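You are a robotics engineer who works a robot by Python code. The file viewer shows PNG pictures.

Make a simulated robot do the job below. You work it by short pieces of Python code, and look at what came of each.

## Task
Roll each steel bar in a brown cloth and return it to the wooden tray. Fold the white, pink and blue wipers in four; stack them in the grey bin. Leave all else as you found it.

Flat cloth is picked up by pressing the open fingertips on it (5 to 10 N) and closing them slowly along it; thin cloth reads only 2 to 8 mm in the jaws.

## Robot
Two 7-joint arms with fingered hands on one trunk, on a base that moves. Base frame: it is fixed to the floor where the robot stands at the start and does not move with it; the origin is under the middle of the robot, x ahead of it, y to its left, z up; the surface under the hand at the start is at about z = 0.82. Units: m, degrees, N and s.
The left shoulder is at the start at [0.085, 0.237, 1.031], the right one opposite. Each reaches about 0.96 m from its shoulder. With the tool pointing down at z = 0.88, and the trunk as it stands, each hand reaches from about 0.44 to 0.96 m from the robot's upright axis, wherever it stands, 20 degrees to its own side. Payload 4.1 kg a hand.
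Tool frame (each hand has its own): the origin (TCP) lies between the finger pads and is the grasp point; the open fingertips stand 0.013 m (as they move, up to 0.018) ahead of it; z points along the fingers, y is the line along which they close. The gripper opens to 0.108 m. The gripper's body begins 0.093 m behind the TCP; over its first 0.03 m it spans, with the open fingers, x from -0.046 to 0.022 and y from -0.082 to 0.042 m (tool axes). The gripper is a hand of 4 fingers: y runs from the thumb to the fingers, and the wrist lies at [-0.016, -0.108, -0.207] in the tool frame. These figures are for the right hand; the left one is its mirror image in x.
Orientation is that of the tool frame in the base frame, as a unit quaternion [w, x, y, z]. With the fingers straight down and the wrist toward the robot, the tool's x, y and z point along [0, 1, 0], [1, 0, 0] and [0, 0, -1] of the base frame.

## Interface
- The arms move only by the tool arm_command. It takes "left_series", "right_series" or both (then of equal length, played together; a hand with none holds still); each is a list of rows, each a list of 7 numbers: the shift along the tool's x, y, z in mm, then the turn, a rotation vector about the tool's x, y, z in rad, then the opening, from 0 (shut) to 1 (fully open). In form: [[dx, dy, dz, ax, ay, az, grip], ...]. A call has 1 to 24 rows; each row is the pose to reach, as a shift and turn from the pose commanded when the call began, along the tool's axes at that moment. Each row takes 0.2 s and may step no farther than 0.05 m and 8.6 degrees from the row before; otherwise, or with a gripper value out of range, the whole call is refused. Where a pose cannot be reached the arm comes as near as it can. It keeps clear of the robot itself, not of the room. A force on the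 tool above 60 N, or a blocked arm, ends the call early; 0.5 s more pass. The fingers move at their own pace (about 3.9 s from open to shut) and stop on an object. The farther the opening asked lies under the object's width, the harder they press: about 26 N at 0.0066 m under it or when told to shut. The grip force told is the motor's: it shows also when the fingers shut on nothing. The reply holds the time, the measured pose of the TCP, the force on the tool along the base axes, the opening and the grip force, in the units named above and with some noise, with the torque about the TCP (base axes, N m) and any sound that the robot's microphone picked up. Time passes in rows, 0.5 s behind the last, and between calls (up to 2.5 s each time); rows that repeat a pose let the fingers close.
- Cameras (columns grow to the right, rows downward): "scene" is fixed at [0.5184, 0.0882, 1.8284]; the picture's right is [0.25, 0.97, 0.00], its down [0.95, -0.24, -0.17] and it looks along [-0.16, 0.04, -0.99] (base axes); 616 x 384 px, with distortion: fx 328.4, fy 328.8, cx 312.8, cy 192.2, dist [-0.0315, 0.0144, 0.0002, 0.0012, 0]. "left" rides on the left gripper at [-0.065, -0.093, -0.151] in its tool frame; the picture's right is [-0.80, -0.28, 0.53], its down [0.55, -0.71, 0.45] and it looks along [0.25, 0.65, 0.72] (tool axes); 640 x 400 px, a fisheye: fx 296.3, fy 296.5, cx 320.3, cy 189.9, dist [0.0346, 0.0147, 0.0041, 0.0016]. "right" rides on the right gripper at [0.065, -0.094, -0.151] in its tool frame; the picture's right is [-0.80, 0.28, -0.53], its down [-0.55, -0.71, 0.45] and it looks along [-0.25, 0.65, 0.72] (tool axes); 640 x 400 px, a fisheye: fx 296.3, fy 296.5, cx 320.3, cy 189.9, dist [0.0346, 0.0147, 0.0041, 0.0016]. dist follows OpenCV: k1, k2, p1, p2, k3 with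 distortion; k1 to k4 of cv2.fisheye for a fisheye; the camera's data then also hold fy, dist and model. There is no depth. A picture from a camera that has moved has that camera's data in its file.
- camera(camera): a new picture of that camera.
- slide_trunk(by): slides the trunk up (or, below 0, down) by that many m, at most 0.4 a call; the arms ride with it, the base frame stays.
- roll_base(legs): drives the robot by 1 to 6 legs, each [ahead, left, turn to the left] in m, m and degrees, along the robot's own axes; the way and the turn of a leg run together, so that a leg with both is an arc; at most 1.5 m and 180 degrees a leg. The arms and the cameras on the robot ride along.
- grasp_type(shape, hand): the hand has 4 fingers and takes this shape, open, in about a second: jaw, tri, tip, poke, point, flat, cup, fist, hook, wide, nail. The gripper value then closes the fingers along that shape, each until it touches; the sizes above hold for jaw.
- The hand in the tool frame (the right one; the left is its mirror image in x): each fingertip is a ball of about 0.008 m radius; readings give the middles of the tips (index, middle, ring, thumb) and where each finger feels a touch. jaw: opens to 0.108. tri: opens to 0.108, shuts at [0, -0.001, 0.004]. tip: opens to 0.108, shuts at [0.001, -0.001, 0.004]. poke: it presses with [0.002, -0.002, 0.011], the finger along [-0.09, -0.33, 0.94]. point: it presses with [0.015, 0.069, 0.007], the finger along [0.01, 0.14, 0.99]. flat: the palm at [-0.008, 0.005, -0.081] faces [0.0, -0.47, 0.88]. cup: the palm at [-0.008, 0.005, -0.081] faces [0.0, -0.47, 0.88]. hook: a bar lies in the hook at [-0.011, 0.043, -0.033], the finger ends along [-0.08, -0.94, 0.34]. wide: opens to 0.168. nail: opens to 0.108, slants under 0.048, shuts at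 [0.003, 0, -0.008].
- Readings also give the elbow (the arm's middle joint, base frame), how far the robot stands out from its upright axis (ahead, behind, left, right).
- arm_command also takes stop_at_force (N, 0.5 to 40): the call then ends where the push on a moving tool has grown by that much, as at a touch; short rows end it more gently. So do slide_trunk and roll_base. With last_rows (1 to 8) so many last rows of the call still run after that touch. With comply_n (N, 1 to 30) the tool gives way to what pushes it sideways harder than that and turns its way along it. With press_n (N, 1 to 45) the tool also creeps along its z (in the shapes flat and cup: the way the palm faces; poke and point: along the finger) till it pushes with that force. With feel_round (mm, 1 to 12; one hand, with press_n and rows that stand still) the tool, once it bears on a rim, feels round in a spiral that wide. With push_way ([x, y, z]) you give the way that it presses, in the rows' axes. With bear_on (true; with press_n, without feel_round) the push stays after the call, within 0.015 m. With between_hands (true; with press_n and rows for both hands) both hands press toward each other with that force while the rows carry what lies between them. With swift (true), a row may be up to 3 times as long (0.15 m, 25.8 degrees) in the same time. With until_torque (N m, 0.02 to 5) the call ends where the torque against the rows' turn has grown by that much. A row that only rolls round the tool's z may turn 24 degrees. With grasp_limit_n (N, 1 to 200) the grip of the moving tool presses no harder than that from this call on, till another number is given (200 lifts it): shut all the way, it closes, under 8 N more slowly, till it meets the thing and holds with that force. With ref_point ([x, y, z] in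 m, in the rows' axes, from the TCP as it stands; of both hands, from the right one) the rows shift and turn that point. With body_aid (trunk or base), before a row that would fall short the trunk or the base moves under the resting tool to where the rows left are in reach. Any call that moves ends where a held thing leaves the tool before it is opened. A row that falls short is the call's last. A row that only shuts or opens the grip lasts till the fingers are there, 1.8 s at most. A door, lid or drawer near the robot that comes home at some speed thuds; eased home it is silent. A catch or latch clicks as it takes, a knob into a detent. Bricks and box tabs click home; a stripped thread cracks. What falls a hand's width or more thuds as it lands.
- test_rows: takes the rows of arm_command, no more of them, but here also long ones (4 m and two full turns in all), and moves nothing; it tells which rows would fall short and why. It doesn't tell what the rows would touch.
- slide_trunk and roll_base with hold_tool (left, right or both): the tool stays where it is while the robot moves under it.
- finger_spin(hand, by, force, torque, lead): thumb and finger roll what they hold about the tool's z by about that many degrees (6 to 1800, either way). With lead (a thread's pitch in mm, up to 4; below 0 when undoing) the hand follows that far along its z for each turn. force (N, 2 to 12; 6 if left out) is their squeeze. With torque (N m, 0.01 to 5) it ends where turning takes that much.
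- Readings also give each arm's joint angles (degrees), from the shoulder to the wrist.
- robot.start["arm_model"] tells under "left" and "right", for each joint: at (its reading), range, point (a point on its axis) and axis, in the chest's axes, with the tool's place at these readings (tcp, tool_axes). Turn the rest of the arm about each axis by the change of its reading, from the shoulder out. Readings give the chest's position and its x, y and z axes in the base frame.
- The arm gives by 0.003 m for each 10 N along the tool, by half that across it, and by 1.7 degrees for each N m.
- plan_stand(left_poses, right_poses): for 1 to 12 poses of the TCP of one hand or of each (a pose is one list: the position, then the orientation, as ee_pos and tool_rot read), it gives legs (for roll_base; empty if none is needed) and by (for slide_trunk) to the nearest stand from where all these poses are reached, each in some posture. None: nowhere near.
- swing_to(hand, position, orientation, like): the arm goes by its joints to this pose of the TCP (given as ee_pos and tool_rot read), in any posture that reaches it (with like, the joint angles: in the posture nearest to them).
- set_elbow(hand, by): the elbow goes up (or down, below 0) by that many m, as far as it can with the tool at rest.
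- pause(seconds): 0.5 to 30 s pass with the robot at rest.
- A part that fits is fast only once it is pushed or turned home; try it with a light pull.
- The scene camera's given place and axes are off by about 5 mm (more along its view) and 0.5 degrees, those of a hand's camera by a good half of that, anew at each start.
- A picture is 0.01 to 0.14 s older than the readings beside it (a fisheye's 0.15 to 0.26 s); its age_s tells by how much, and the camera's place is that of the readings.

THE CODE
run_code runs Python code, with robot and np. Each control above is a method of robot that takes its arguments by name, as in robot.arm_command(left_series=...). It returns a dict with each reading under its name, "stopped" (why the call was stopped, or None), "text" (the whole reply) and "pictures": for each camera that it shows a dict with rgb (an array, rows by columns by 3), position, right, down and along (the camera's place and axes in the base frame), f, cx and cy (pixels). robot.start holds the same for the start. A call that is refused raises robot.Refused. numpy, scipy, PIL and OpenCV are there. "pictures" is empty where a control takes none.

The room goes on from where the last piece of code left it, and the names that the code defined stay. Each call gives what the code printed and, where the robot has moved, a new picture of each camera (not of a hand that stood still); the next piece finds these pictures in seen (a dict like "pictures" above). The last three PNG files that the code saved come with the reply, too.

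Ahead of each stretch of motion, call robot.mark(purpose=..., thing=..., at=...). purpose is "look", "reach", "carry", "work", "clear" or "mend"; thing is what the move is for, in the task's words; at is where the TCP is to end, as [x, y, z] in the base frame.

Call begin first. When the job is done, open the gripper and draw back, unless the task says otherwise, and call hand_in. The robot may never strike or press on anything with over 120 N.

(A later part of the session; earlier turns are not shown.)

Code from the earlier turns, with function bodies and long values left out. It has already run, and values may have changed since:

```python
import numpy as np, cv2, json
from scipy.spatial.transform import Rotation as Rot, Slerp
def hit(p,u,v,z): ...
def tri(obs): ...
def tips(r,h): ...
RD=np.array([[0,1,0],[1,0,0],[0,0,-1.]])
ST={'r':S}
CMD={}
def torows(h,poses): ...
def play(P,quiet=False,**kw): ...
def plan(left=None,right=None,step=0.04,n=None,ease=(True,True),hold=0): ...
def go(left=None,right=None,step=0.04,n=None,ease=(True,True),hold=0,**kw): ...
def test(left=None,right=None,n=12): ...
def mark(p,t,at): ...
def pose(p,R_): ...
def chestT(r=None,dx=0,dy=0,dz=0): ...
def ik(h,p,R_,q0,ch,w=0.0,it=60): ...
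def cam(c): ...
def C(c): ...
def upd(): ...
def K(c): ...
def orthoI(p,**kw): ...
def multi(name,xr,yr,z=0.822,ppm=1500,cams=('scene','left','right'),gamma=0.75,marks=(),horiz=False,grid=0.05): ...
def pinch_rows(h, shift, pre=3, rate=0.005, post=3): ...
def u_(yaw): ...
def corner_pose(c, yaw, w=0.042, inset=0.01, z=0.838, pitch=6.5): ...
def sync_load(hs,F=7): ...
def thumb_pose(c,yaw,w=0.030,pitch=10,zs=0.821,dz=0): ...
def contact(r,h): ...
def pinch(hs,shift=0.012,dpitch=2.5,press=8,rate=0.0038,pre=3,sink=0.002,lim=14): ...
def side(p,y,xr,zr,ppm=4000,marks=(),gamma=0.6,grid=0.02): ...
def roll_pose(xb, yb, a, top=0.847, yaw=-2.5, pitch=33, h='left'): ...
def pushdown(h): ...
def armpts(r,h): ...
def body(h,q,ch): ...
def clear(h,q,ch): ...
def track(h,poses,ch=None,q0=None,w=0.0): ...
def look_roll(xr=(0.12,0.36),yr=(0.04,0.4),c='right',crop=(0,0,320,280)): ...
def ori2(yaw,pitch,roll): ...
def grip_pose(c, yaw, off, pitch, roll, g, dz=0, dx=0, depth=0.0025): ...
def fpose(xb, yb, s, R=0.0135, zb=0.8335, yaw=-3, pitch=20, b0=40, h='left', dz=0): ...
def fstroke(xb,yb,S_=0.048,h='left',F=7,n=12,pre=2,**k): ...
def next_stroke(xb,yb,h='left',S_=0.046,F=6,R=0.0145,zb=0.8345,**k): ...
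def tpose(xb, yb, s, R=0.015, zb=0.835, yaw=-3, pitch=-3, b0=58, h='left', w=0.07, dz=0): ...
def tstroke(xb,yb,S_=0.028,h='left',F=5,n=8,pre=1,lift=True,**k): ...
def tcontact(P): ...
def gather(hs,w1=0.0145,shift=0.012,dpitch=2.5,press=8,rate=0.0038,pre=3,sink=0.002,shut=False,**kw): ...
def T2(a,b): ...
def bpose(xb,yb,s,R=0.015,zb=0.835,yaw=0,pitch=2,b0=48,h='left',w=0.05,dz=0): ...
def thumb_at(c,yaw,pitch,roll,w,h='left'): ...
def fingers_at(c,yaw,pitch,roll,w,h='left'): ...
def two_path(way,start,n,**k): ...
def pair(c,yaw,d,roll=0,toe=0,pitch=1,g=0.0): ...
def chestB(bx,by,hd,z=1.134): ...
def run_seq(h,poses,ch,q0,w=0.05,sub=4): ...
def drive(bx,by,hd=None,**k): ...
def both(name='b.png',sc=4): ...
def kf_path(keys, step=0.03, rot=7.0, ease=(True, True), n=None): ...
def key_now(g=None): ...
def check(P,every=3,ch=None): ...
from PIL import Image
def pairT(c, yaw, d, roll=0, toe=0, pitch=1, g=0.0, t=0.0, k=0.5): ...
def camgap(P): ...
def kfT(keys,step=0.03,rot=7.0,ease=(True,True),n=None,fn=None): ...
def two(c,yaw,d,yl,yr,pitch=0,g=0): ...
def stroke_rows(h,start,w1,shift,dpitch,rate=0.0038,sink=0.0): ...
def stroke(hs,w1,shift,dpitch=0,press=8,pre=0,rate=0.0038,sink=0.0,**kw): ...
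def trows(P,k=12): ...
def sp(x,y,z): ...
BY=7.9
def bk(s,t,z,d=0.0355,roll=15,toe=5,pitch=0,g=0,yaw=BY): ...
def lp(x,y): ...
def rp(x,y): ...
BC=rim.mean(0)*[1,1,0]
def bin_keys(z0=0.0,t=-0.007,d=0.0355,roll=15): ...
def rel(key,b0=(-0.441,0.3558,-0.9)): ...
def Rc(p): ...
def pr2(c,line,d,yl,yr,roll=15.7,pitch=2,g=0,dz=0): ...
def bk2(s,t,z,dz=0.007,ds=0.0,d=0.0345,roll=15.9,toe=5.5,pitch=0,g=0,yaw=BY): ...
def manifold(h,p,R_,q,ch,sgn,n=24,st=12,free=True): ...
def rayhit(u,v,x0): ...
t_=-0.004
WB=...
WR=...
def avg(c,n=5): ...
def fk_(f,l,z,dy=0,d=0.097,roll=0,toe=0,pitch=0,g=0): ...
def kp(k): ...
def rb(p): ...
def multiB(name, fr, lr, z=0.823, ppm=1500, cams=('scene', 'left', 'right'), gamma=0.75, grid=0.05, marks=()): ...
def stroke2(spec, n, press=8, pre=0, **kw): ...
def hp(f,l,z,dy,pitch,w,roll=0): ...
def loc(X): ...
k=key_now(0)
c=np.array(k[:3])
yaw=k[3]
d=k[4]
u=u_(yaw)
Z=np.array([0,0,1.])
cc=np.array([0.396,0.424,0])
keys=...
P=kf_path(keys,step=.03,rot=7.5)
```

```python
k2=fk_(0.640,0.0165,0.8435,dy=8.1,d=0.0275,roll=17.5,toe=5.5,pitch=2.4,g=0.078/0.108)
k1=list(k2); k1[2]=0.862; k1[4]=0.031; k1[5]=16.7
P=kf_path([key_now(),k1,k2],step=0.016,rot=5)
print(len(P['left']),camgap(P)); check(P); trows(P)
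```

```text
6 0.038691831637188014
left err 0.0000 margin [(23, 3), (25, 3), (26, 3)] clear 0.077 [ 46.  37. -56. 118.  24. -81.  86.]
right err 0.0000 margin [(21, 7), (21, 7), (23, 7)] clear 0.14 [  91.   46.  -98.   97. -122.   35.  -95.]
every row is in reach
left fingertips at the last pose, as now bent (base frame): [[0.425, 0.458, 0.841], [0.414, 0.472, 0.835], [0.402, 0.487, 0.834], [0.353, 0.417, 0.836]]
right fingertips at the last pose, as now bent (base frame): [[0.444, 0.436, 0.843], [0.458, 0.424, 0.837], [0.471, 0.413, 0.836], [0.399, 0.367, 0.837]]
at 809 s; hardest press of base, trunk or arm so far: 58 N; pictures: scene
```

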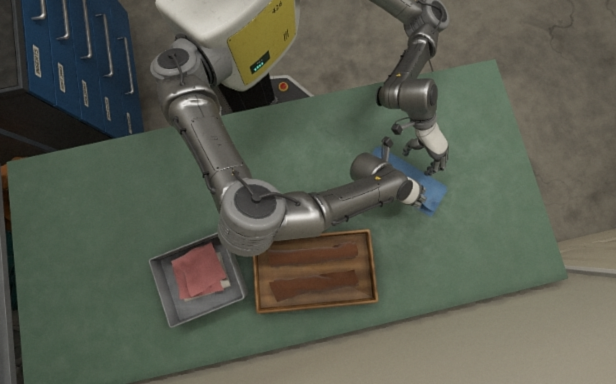

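```python
mark('reach','blue wiper',P['right'][-1][0])
r=play(P)
for h in ('left','right'): print(h,[rb(t).tolist() for t in tips(r,h)])
mark('work','blue wiper',CMD['right'][0]-u_(48)*0.016)
r=stroke2({'left':(0.078,0.046,-0.016,0.0,0.001),'right':(0.078,0.046,-0.016,0.0,0.001)},9,press=8,pre=4)
```

```text
t 811.1 stopped: None | base [-0.1096, 0.0383, 35.1] chest z 1.1326
  left [0.3866, 0.4398, 0.8417] yaw/pitch/roll [ 37.8   2.1 -17.6] F [-2.2, 3.7, 0.6] T [-0.48, -0.32, -0.37] w 0.0778 gf 0.0 elb [-0.043, 0.569, 0.919] q [43.6, 34.0, -52.1, 117.2, 23.0, -82.6, 81.9]
  right [0.4234, 0.3992, 0.8425] yaw/pitch/roll [48.6  2.1 17.6] F [-0.6, 0.3, 0.0] T [0.07, -0.13, 0.03] w 0.0775 gf 0.0 elb [0.464, 0.001, 1.234] q [97.4, 43.8, -107.2, 96.6, -123.1, 29.8, -87.4]
  * left joints allow a turn about the tool's z of [250.0, -40.0]
  * right joints allow a turn about the tool's z of [360.0, -160.0]
  * hardest press of base, trunk or arm so far 58 N
  * stops so far 1
left [[0.683, 0.036, 0.841], [0.682, 0.054, 0.837], [0.683, 0.072, 0.836], [0.59, 0.045, 0.836]]
right [[0.687, 0.008, 0.843], [0.691, -0.008, 0.837], [0.695, -0.025, 0.837], [0.598, -0.026, 0.837]]
t 814.2 stopped: None | base [-0.1096, 0.0383, 35.1] chest z 1.1326
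  left [0.3768, 0.4291, 0.8362] yaw/pitch/roll [ 37.6   2.7 -17.3] F [2.0, 2.9, 8.4] T [0.16, -0.18, -0.21] w 0.0358 gf 7.0 elb [-0.048, 0.564, 0.91] q [42.2, 33.6, -53.1, 118.9, 20.5, -83.5, 82.7]
  right [0.412, 0.3918, 0.836] yaw/pitch/roll [48.9  2.9 17.3] F [1.9, 1.2, 8.2] T [0.36, -0.34, 0.08] w 0.0322 gf 5.4 elb [0.468, -0.005, 1.224] q [95.4, 44.4, -104.8, 99.9, -128.7, 33.1, -83.8]
  * right_touch [None, None, [-0.0308, 0.0263, 0.0077], None]
  * left joints allow a turn about the tool's z of [70.0, -40.0]
  * right joints allow a turn about the tool's z of [40.0, -160.0]
  * hardest press of base, trunk or arm so far 58 N
  * stops so far 1
left [[0.644, 0.033, 0.838], [0.647, 0.05, 0.831], [0.65, 0.067, 0.83], [0.611, 0.038, 0.837]]
right [[0.646, 0.002, 0.836], [0.655, -0.014, 0.832], [0.663, -0.029, 0.829], [0.62, -0.012, 0.837]]
at 815 s; hardest press of base, trunk or arm so far: 58 N; pictures: scene, right, left
```

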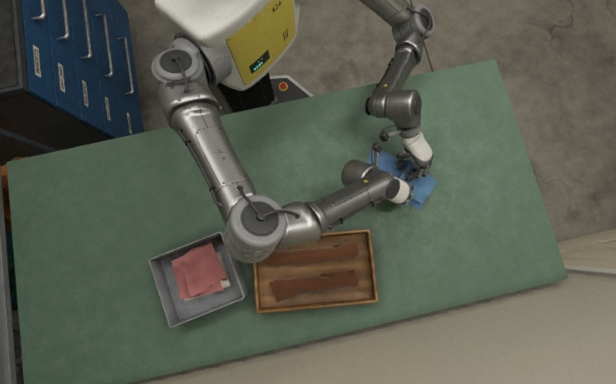

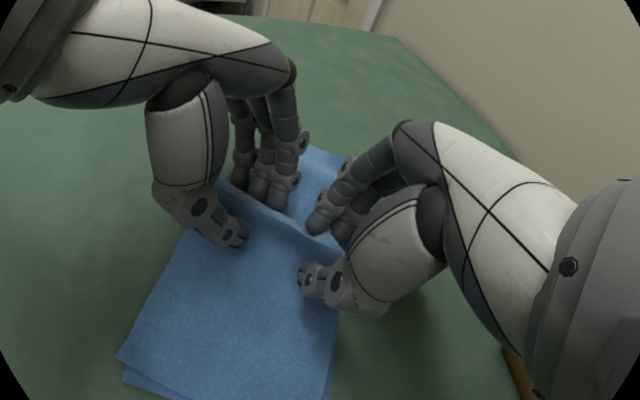

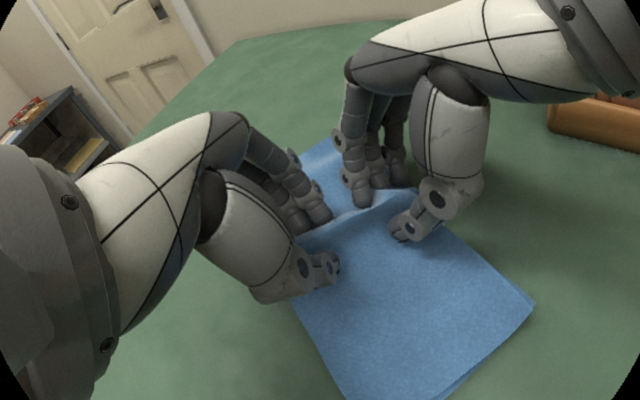

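```python
both('b.png'); multiB('m.png',(0.46,0.82),(-0.10,0.16),ppm=2000,z=0.825)
```

```text
at 815 s; hardest press of base, trunk or arm so far: 58 N; pictures: b.png, m.png
```

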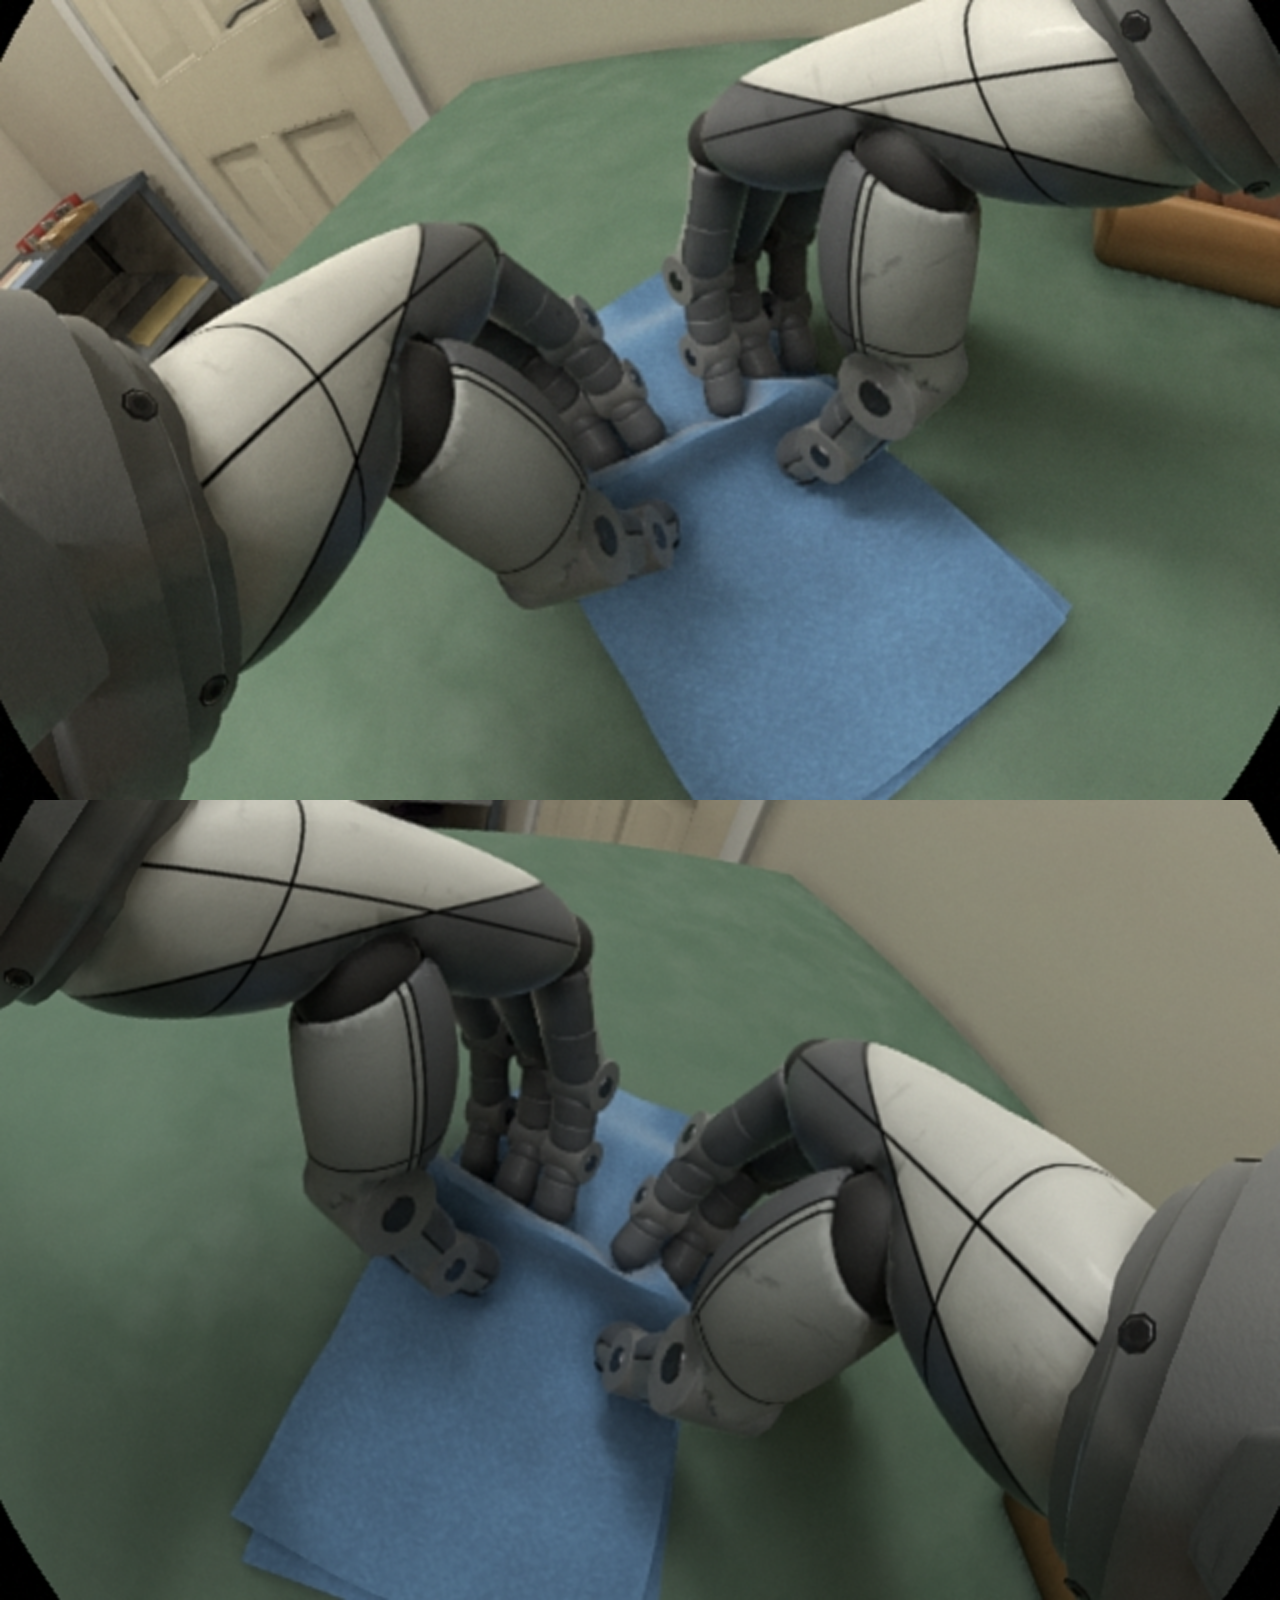

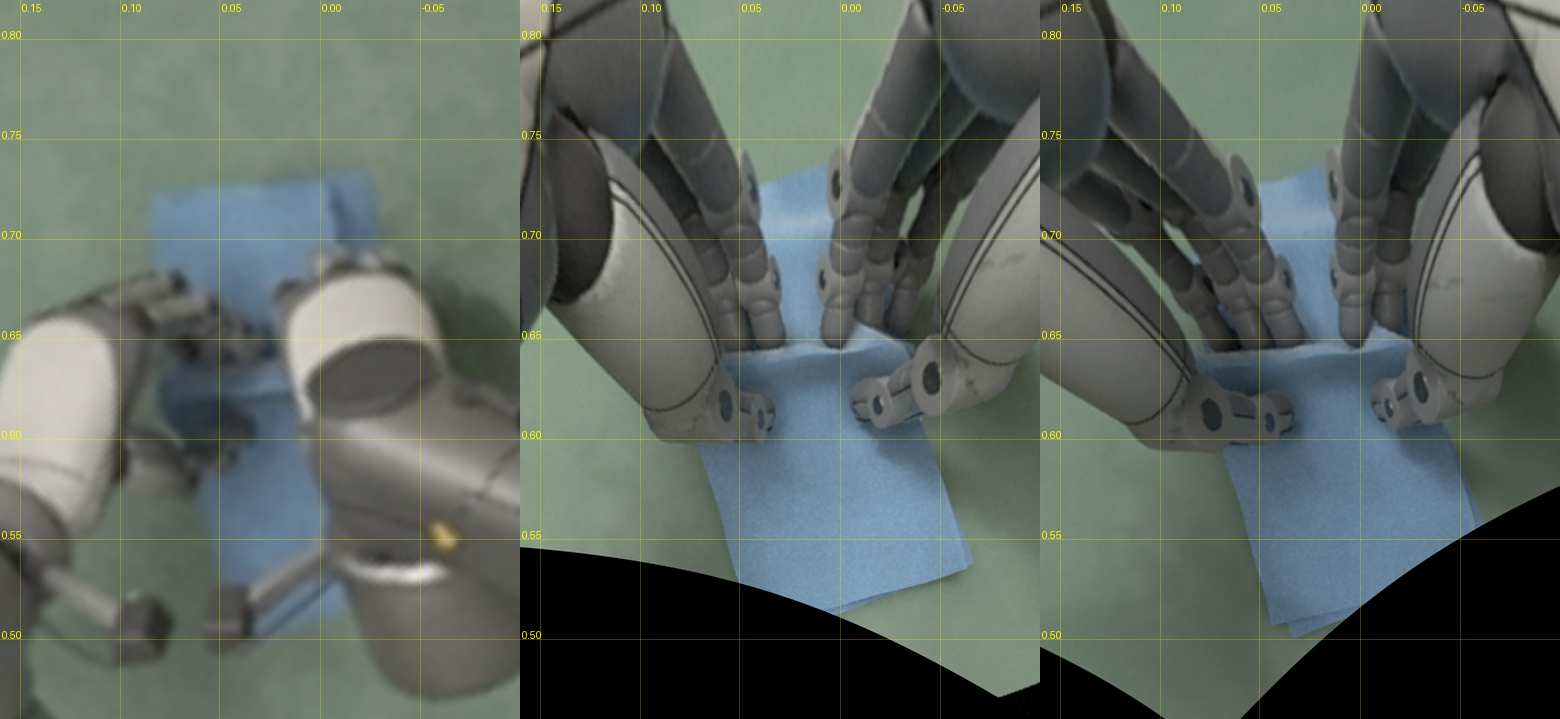

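```python
mark('work','blue wiper',CMD['right'][0]-u_(48)*0.008)
r=gather(['left','right'],w1=0.016,shift=-0.008,dpitch=0.0,press=7,pre=0,sink=0.0,shut=True,grasp_limit_n=14)
for h in ('left','right'): print(h,[rb(t).tolist() for t in tips(r,h)])
```

```text
t 818.7 stopped: None | base [-0.1096, 0.0383, 35.1] chest z 1.1326
  left [0.3708, 0.4231, 0.8359] yaw/pitch/roll [ 37.6   2.6 -17.3] F [2.5, 2.3, 8.0] T [-0.1, -0.16, -0.4] w 0.015 gf 14.6 elb [-0.051, 0.563, 0.907] q [41.6, 33.5, -53.2, 120.2, 19.9, -84.4, 83.1]
  right [0.4056, 0.385, 0.8367] yaw/pitch/roll [49.   2.5 17.6] F [0.1, 2.8, 5.4] T [0.39, -0.03, 0.07] w 0.0122 gf 14.1 elb [0.469, -0.01, 1.224] q [95.3, 45.2, -104.4, 101.6, -129.1, 33.9, -83.1]
  * left_mean force [2.35, 2.24, 7.55]
  * right_mean force [0.66, 3.29, 6.44]
  * right_touch [None, None, [-0.031, 0.0097, 0.0079], None]
  * left joints allow a turn about the tool's z of [70.0, -40.0]
  * right joints allow a turn about the tool's z of [360.0, -160.0]
  * hardest press of base, trunk or arm so far 58 N
  * stops so far 1
left [[-0.0079, 0.0108, 0.0034], [0.0106, 0.0144, 0.003], [0.0272, 0.0206, -0.0005], [-0.0024, -0.0039, 0.0001]] tips z [0.8355 0.8305 0.8292 0.8363]
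right [[0.0071, 0.0115, 0.0036], [-0.0089, 0.0133, 0.0026], [-0.0277, 0.0121, -0.0016], [0.0023, -0.0035, 0.0001]] tips z [0.8359 0.8321 0.8303 0.8372]
left [[0.626, 0.031, 0.835], [0.628, 0.049, 0.831], [0.634, 0.066, 0.829], [0.611, 0.036, 0.836]]
right [[0.63, -0.002, 0.836], [0.636, -0.017, 0.832], [0.639, -0.036, 0.83], [0.617, -0.011, 0.837]]
at 819 s; hardest press of base, trunk or arm so far: 58 N; pictures: scene, right, left
```

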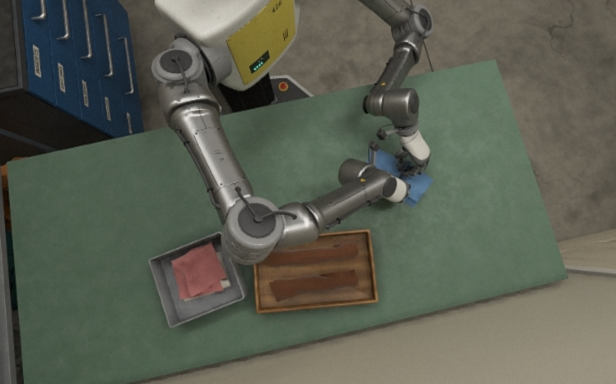

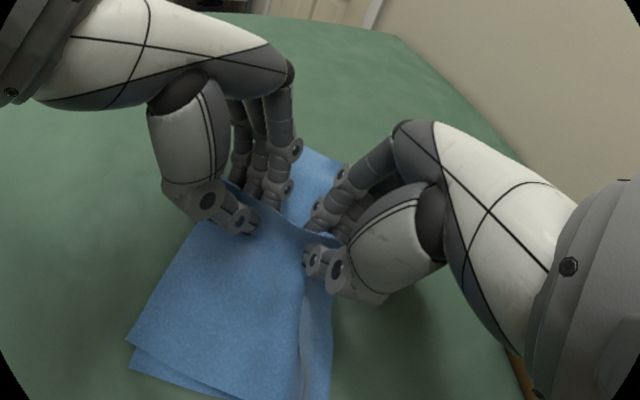

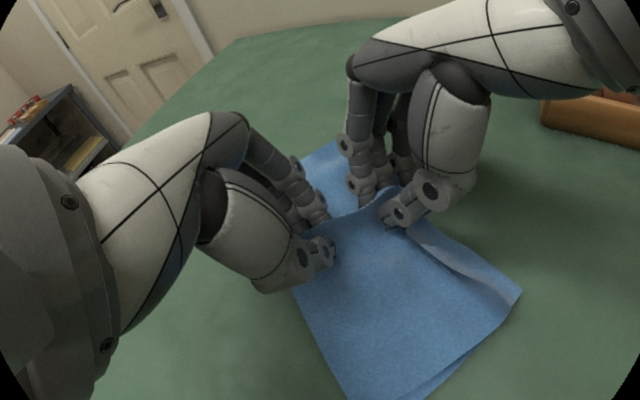

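```python
both('b.png'); multiB('m.png',(0.46,0.82),(-0.10,0.16),ppm=2000,z=0.825)
```

```text
at 819 s; hardest press of base, trunk or arm so far: 58 N; pictures: b.png, m.png
```

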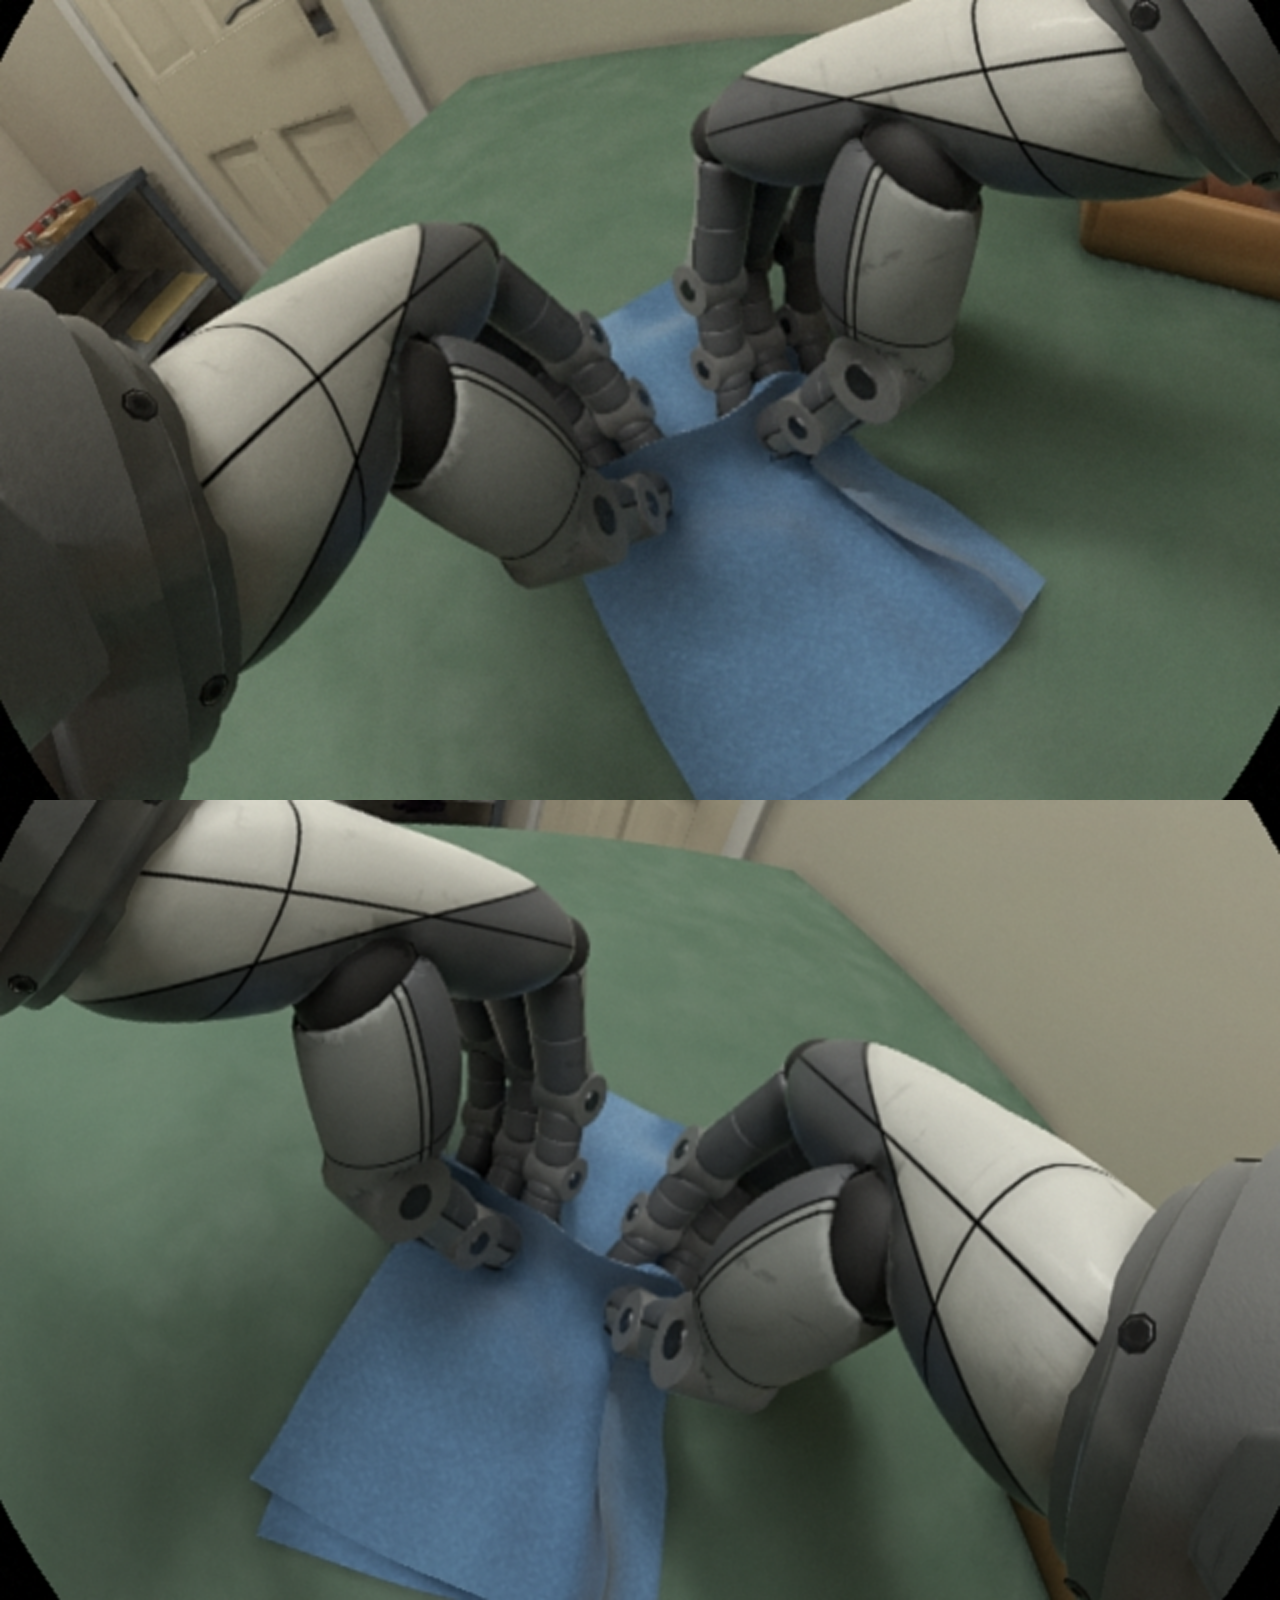

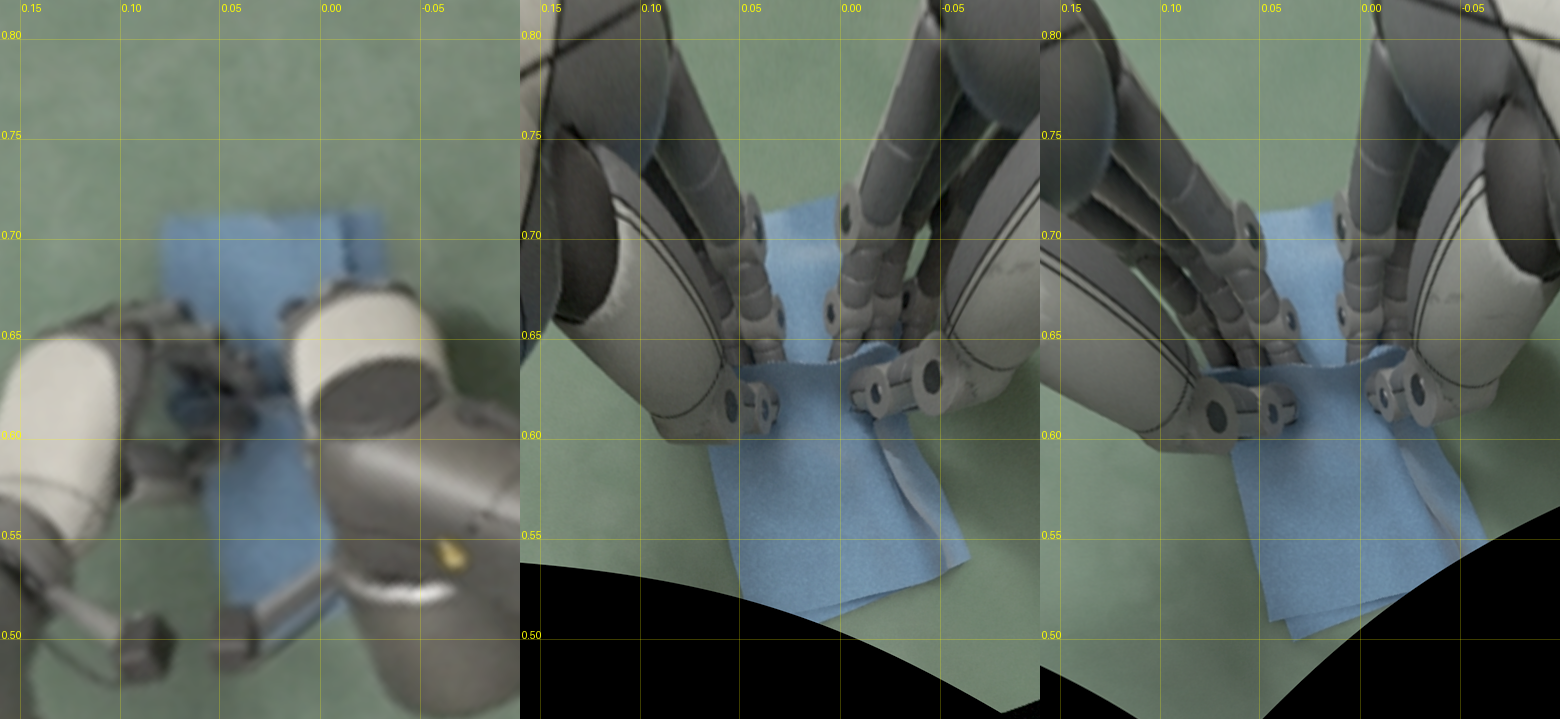

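```python
k=key_now(0); print(np.round(k,4))
k1=list(k); k1[2]=0.86; k2=list(k); k2[2]=0.915; k2[7]=6; k2[0]-=0.004; k2[1]-=0.004; k2[5]=17.6
P=kf_path([k,k1,k2],step=0.014)
print(len(P['left']),camgap(P)); check(P)
mark('carry','blue wiper',P['right'][-1][0])
r=play(P)
for h in ('left','right'): print(h,r[h+'_fingertips'])
```

```text
[3.88200e-01 4.04000e-01 8.34500e-01 4.24081e+01 2.58000e-02 1.74793e+01
 5.69870e+00 2.57640e+00 0.00000e+00]
8 0.03439971678555847
left err 0.0000 margin [(22, 3), (18, 3), (17, 3)] clear 0.068 [ 51.  39. -54. 127.  26. -89.  90.]
right err 0.0000 margin [(23, 7), (27, 7), (30, 7)] clear 0.152 [  95.   51.  -93.  108. -125.   44.  -89.]
t 820.8 stopped: None | base [-0.1096, 0.0383, 35.1] chest z 1.1317
  left [0.3665, 0.4199, 0.9136] yaw/pitch/roll [ 37.4   5.1 -17.8] F [-1.0, 2.7, 0.4] T [-0.56, -0.21, -0.56] w 0.0085 gf 13.8 elb [-0.027, 0.576, 0.938] q [47.3, 34.4, -49.2, 126.8, 24.6, -93.0, 84.9]
  right [0.4021, 0.3802, 0.913] yaw/pitch/roll [47.7  5.9 17.8] F [-0.5, 1.6, -1.8] T [-0.05, 0.03, -0.12] w 0.0065 gf 6.5 elb [0.463, -0.036, 1.27] q [101.6, 50.3, -101.4, 108.3, -126.2, 39.1, -81.5]
  * left joints allow a turn about the tool's z of [260.0, -50.0]
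  * right joints allow a turn about the tool's z of [40.0, -170.0]
  * hardest press of base, trunk or arm so far 58 N
  * stops so far 1
left [[-0.0088, 0.0109, 0.004], [0.0101, 0.0106, 0.004], [0.0274, 0.0173, -0.0009], [-0.002, -0.0036, 0.0017]]
right [[0.0085, 0.0101, 0.0035], [-0.0101, 0.012, 0.0038], [-0.0273, 0.0121, 0.0002], [0.0016, -0.0062, 0.0015]]
at 821 s; hardest press of base, trunk or arm so far: 58 N; pictures: scene, right, left
```

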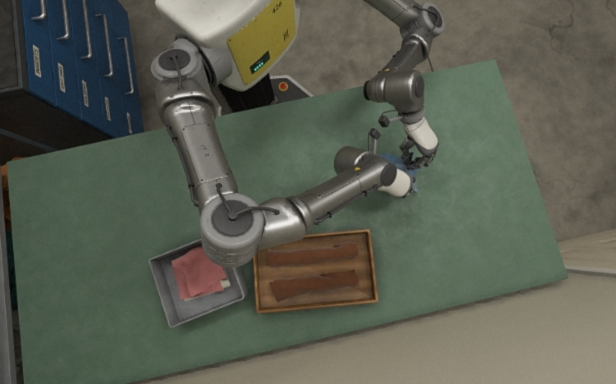

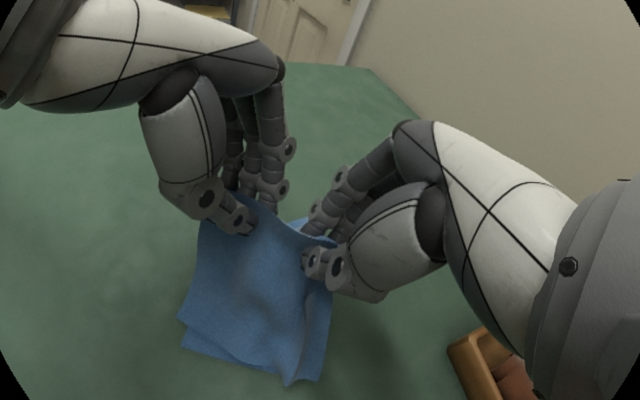

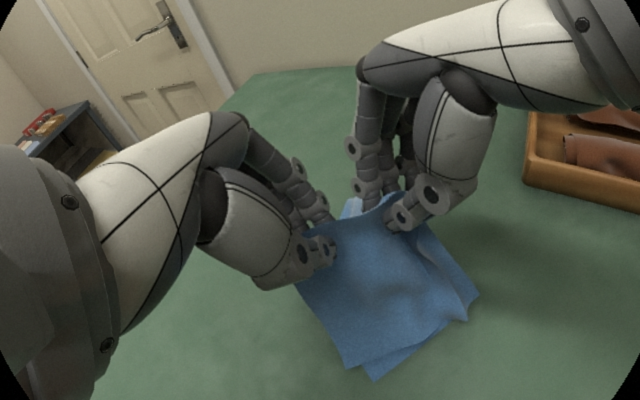

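```python
both('b.png'); avg('scene',3)
im=np.array(K('scene')['rgb']); Image.fromarray(im).crop((340,110,480,230)).resize((1120,960),Image.LANCZOS).save('s.png')
```

```text
at 821 s; hardest press of base, trunk or arm so far: 58 N; pictures: b.png, s.png
```

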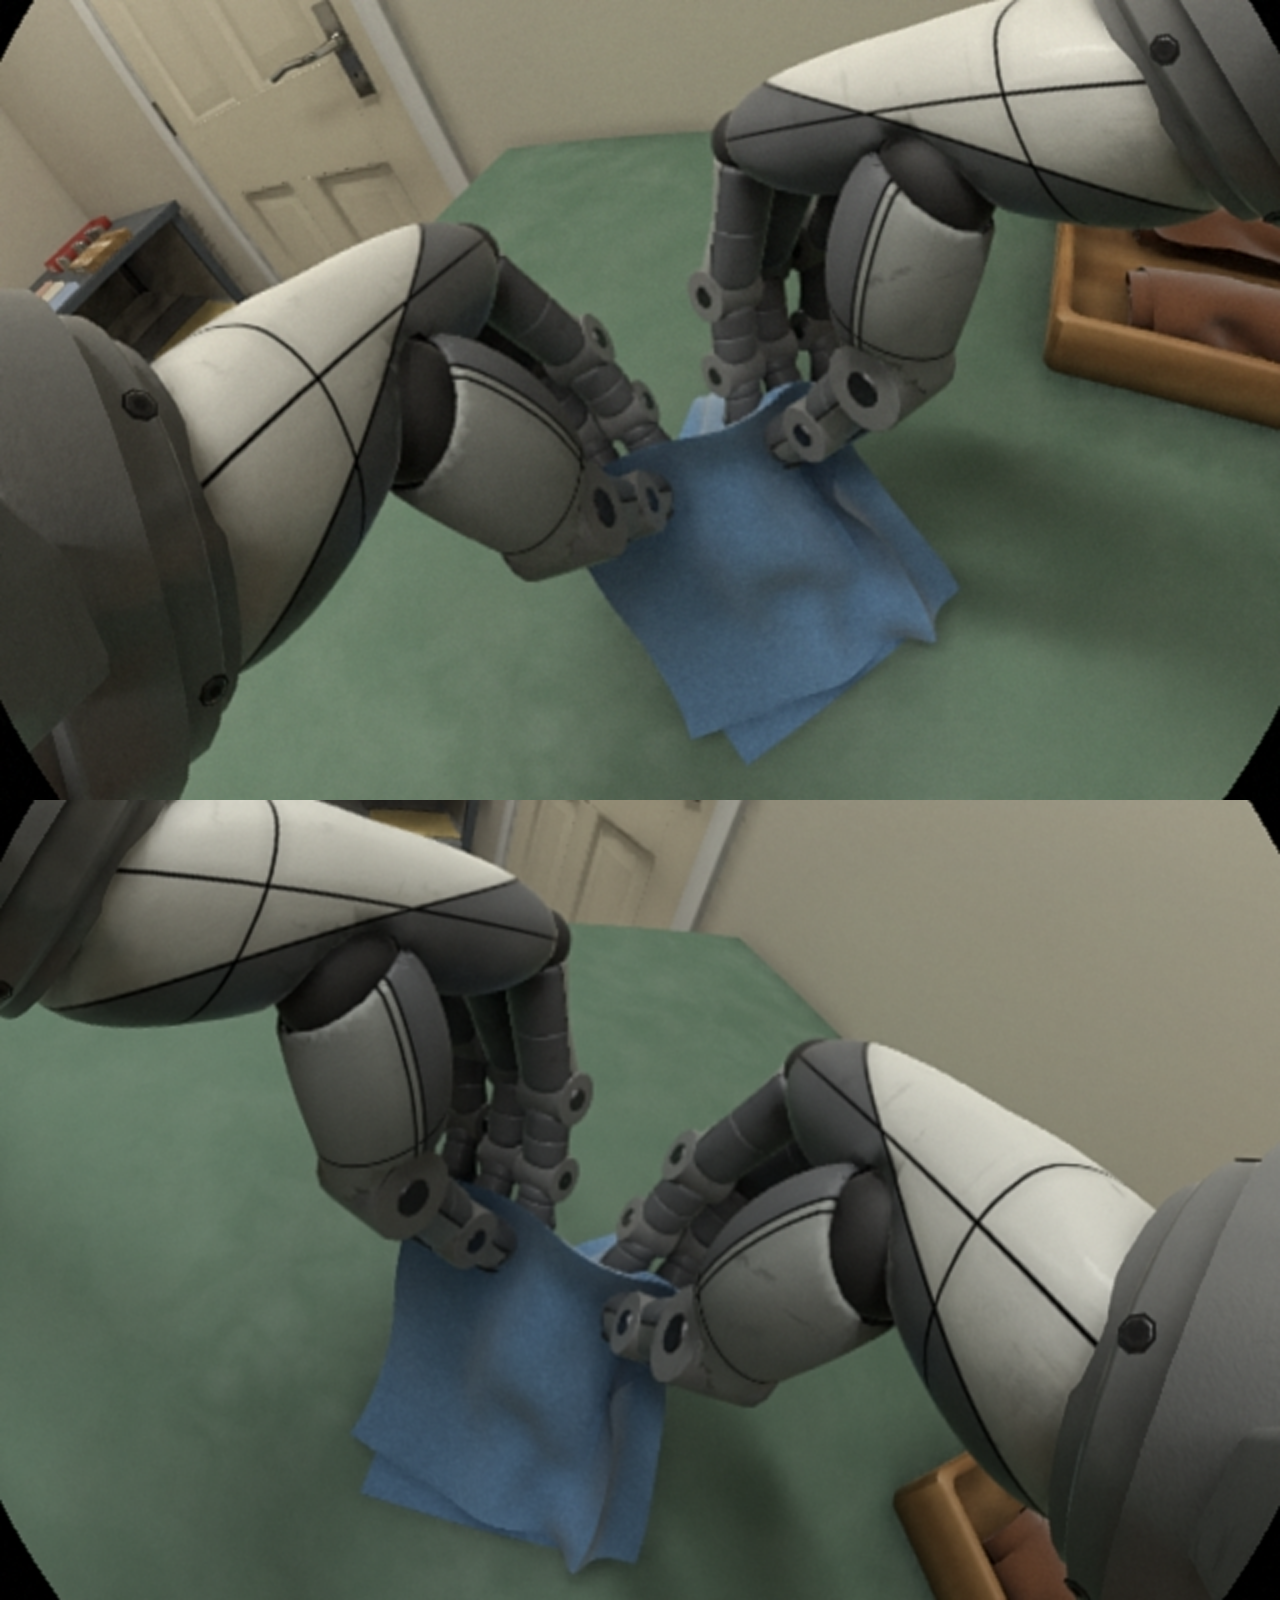

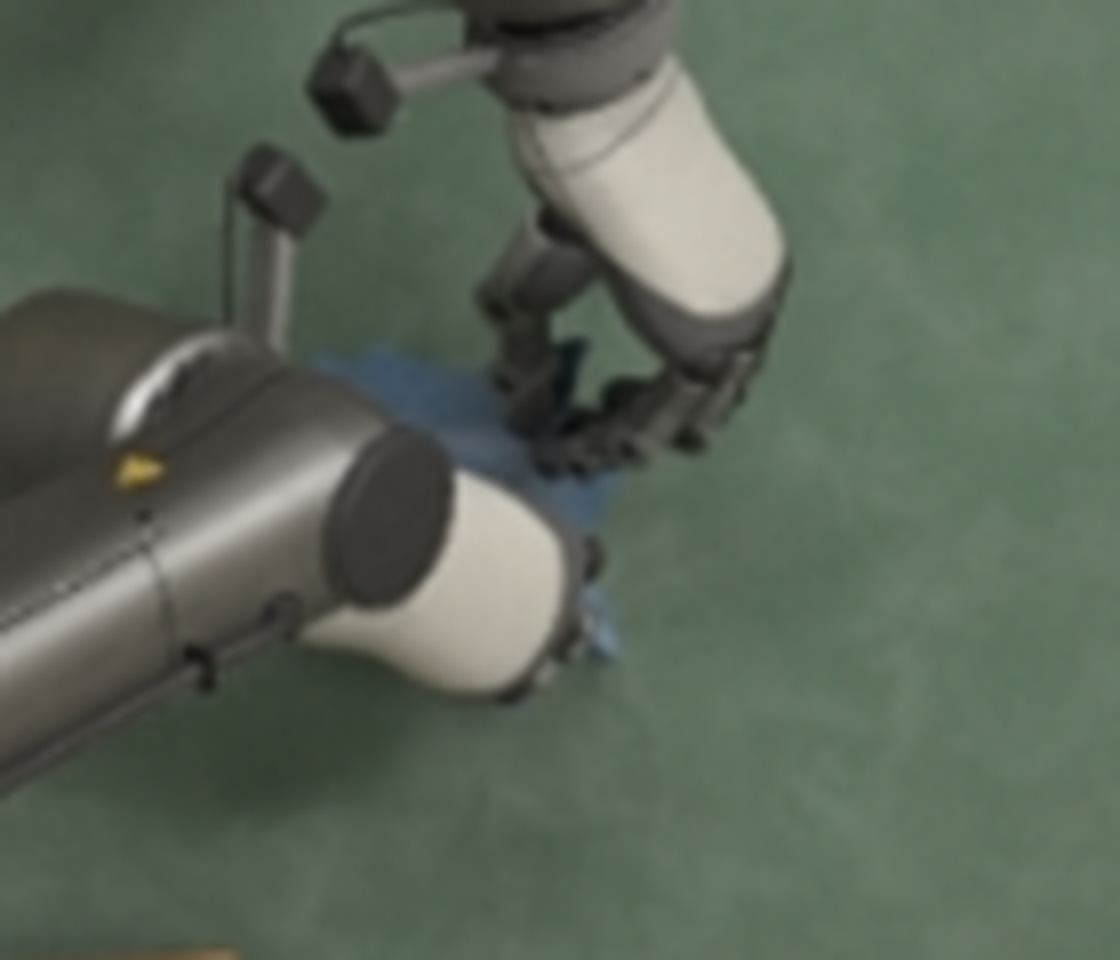

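```python
L,Rr,Sc=K('left'),K('right'),K('scene')
pl,pr=np.array(ST['r']['left_ee_pos']),np.array(ST['r']['right_ee_pos']); c=(pl+pr)/2; yaw=42.4
for n,o in {'topL':[(L,346,369),(Rr,177.5,317.5)],'botL':[(L,374.5,381),(Rr,181,346.5)],'R':[(L,479,294),(Rr,318.5,380)],'ridge':[(L,467,321),(Rr,288,386)]}.items():
    X,e=tri(o); print(n,loc(X),X[2].round(3),e)
print('farR',loc(hit(Sc,340+615/8,110+660/8,0.824)))
a=Image.fromarray(np.array(K('right')['rgb'])).crop((160,170,360,400)).resize((800,920),Image.LANCZOS)
b=Image.fromarray(np.array(K('left')['rgb'])).crop((285,170,485,400)).resize((800,920),Image.LANCZOS)
im=np.hstack([np.array(a),np.array(b)]).astype(float)/255
Image.fromarray((im**0.6*255).astype(np.uint8)).save('z.png')
```

```text
topL [-0.054  0.056 -0.113] 0.8 [0.0003, 0.0003]
botL [-0.077  0.036 -0.094] 0.819 [0.0001, 0.0001]
R [-0.052 -0.077 -0.1  ] 0.813 [0.0002, 0.0002]
ridge [-0.066 -0.055 -0.102] 0.811 [0.0004, 0.0004]
farR [ 0.084 -0.008 -0.089]
at 821 s; hardest press of base, trunk or arm so far: 58 N; pictures: z.png
```

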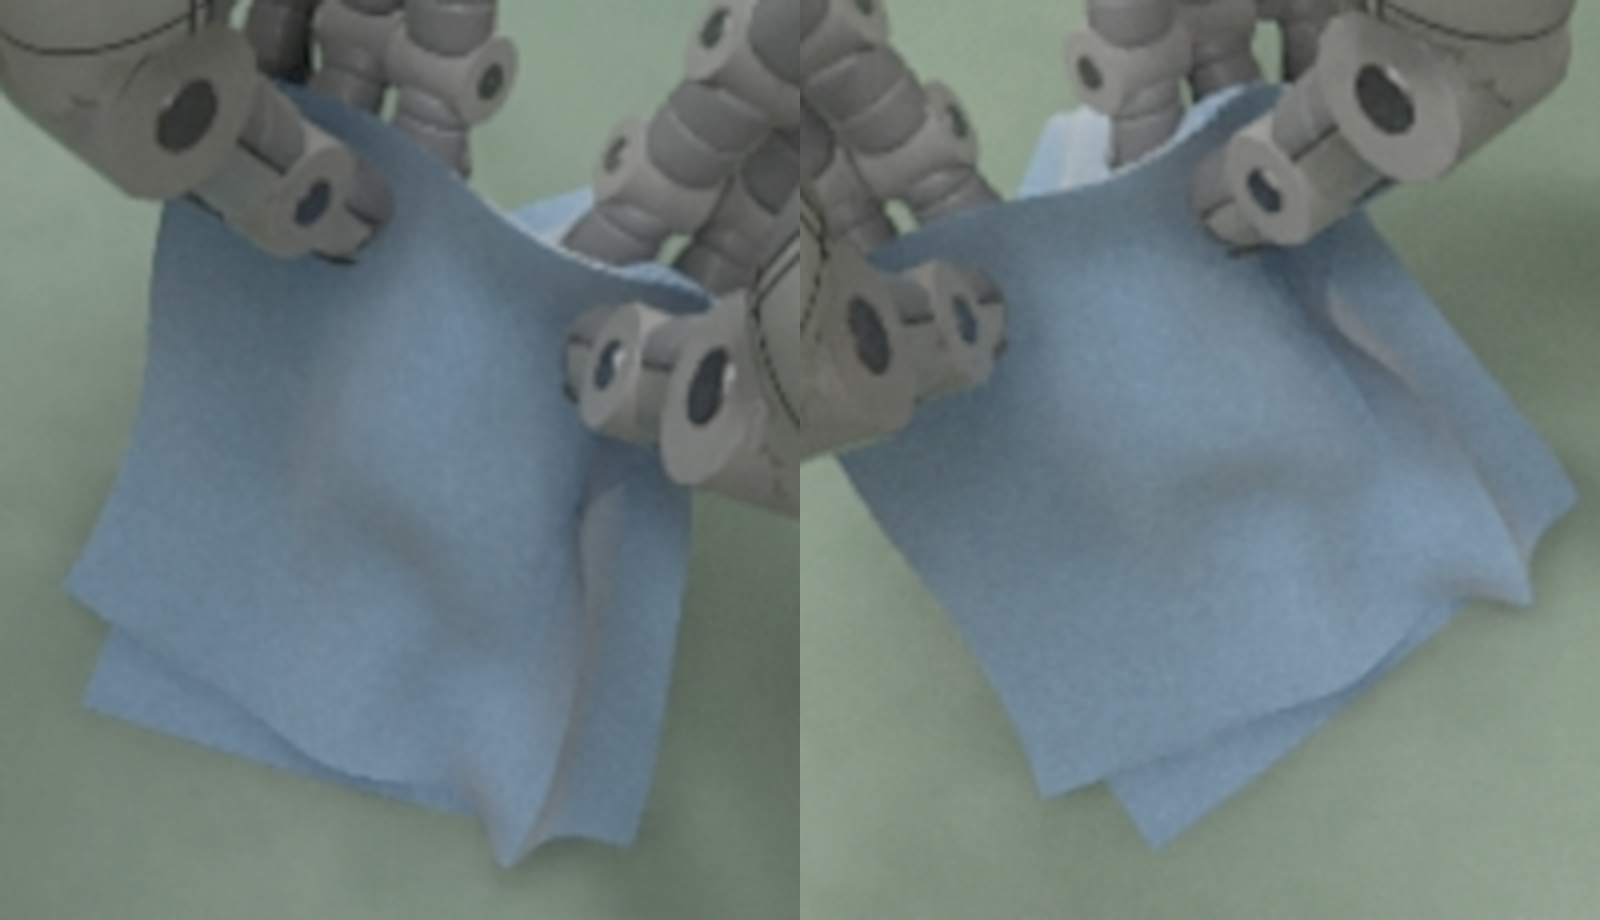

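```python
def locb(p): v=np.array(p)-BC; return np.round([v@u_(BY),v@u_(BY+90),p[2]],3)
def eul(R_): e=Rot.from_matrix(R_@RD.T).as_euler('ZXY',degrees=True); return np.round([e[0],-e[2],e[1]],1)
print('t_',t_,BC)
for W in (WB,WR):
    for w in W: print(locb(w[0][0]),locb(w[1][0]),eul(w[0][1]),eul(w[1][1]),w[0][2])
    print()
p=dict(K('scene')); Rz=Rot.from_euler('z',-BY,degrees=True)
p['position']=Rz.apply(np.array(p['position'])-BC)
for k_ in ('right','down','along'): p[k_]=Rz.apply(np.array(p[k_]))
Image.fromarray(orthoI(p,xr=(-0.15,0.15),yr=(-0.15,0.15),z=0.845,ppm=3000,gamma=0.75,marks=[],grid=0.05)).save('m.png')
```

```text
t_ -0.004 [ 0.536525 -0.243175  0.      ]
[-0.06   0.046  1.021] [-0.06  -0.023  1.007] [  2.4  12.  -16.3] [13.4 12.  16.3] 0
[0.03  0.036 1.023] [ 0.03  -0.032  1.009] [  2.4  12.  -16.5] [13.4 12.  16.5] 0
[0.108 0.031 1.015] [ 0.108 -0.038  1.001] [  2.4  14.  -16.8] [13.4 14.  16.8] 0
[0.127 0.031 0.992] [ 0.127 -0.039  0.978] [  2.4  14.  -16.8] [13.4 14.  16.8] 0
[0.117 0.031 0.968] [ 0.119 -0.038  0.956] [  2.4  14.  -16.8] [13.4 14.  16.8] 0
[0.082 0.03  0.95 ] [ 0.088 -0.039  0.94 ] [  2.4  13.  -16.6] [13.4 13.  16.6] 0
[0.042 0.03  0.93 ] [ 0.052 -0.038  0.922] [  2.4  11.  -16.3] [13.4 11.  16.3] 0
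[0.002 0.03  0.905] [ 0.014 -0.038  0.901] [  2.4   9.  -16. ] [13.4  9.  16. ] 0
[-0.025  0.03   0.887] [-0.011 -0.038  0.885] [  2.4   8.  -15.9] [13.4  8.  15.9] 0
[-0.039  0.031  0.874] [-0.025 -0.038  0.874] [  2.4   8.  -15.9] [13.4  8.  15.9] 0

[-0.042  0.031  0.868] [-0.028 -0.038  0.868] [  2.4   8.  -15.9] [13.4  8.  15.9] 0.13
[-0.038  0.031  0.867] [-0.024 -0.038  0.867] [  2.4   6.  -15.9] [13.4  6.  15.9] 0.27
[-0.04   0.031  0.888] [-0.028 -0.038  0.888] [  2.4   4.  -15.9] [13.4  4.  15.9] 0.32
[-0.048  0.036  0.93 ] [-0.042 -0.044  0.93 ] [  2.4   3.  -15. ] [13.4  3.  15. ] 0.38
[-0.085  0.051  0.965] [-0.085 -0.059  0.965] [ 3.9  2.  -9. ] [11.9  2.   9. ] 0.42
[-0.15   0.076  0.975] [-0.15  -0.084  0.975] [ 5.9  2.  -3. ] [9.9 2.  3. ] 0.45

at 821 s; hardest press of base, trunk or arm so far: 58 N; pictures: m.png
```

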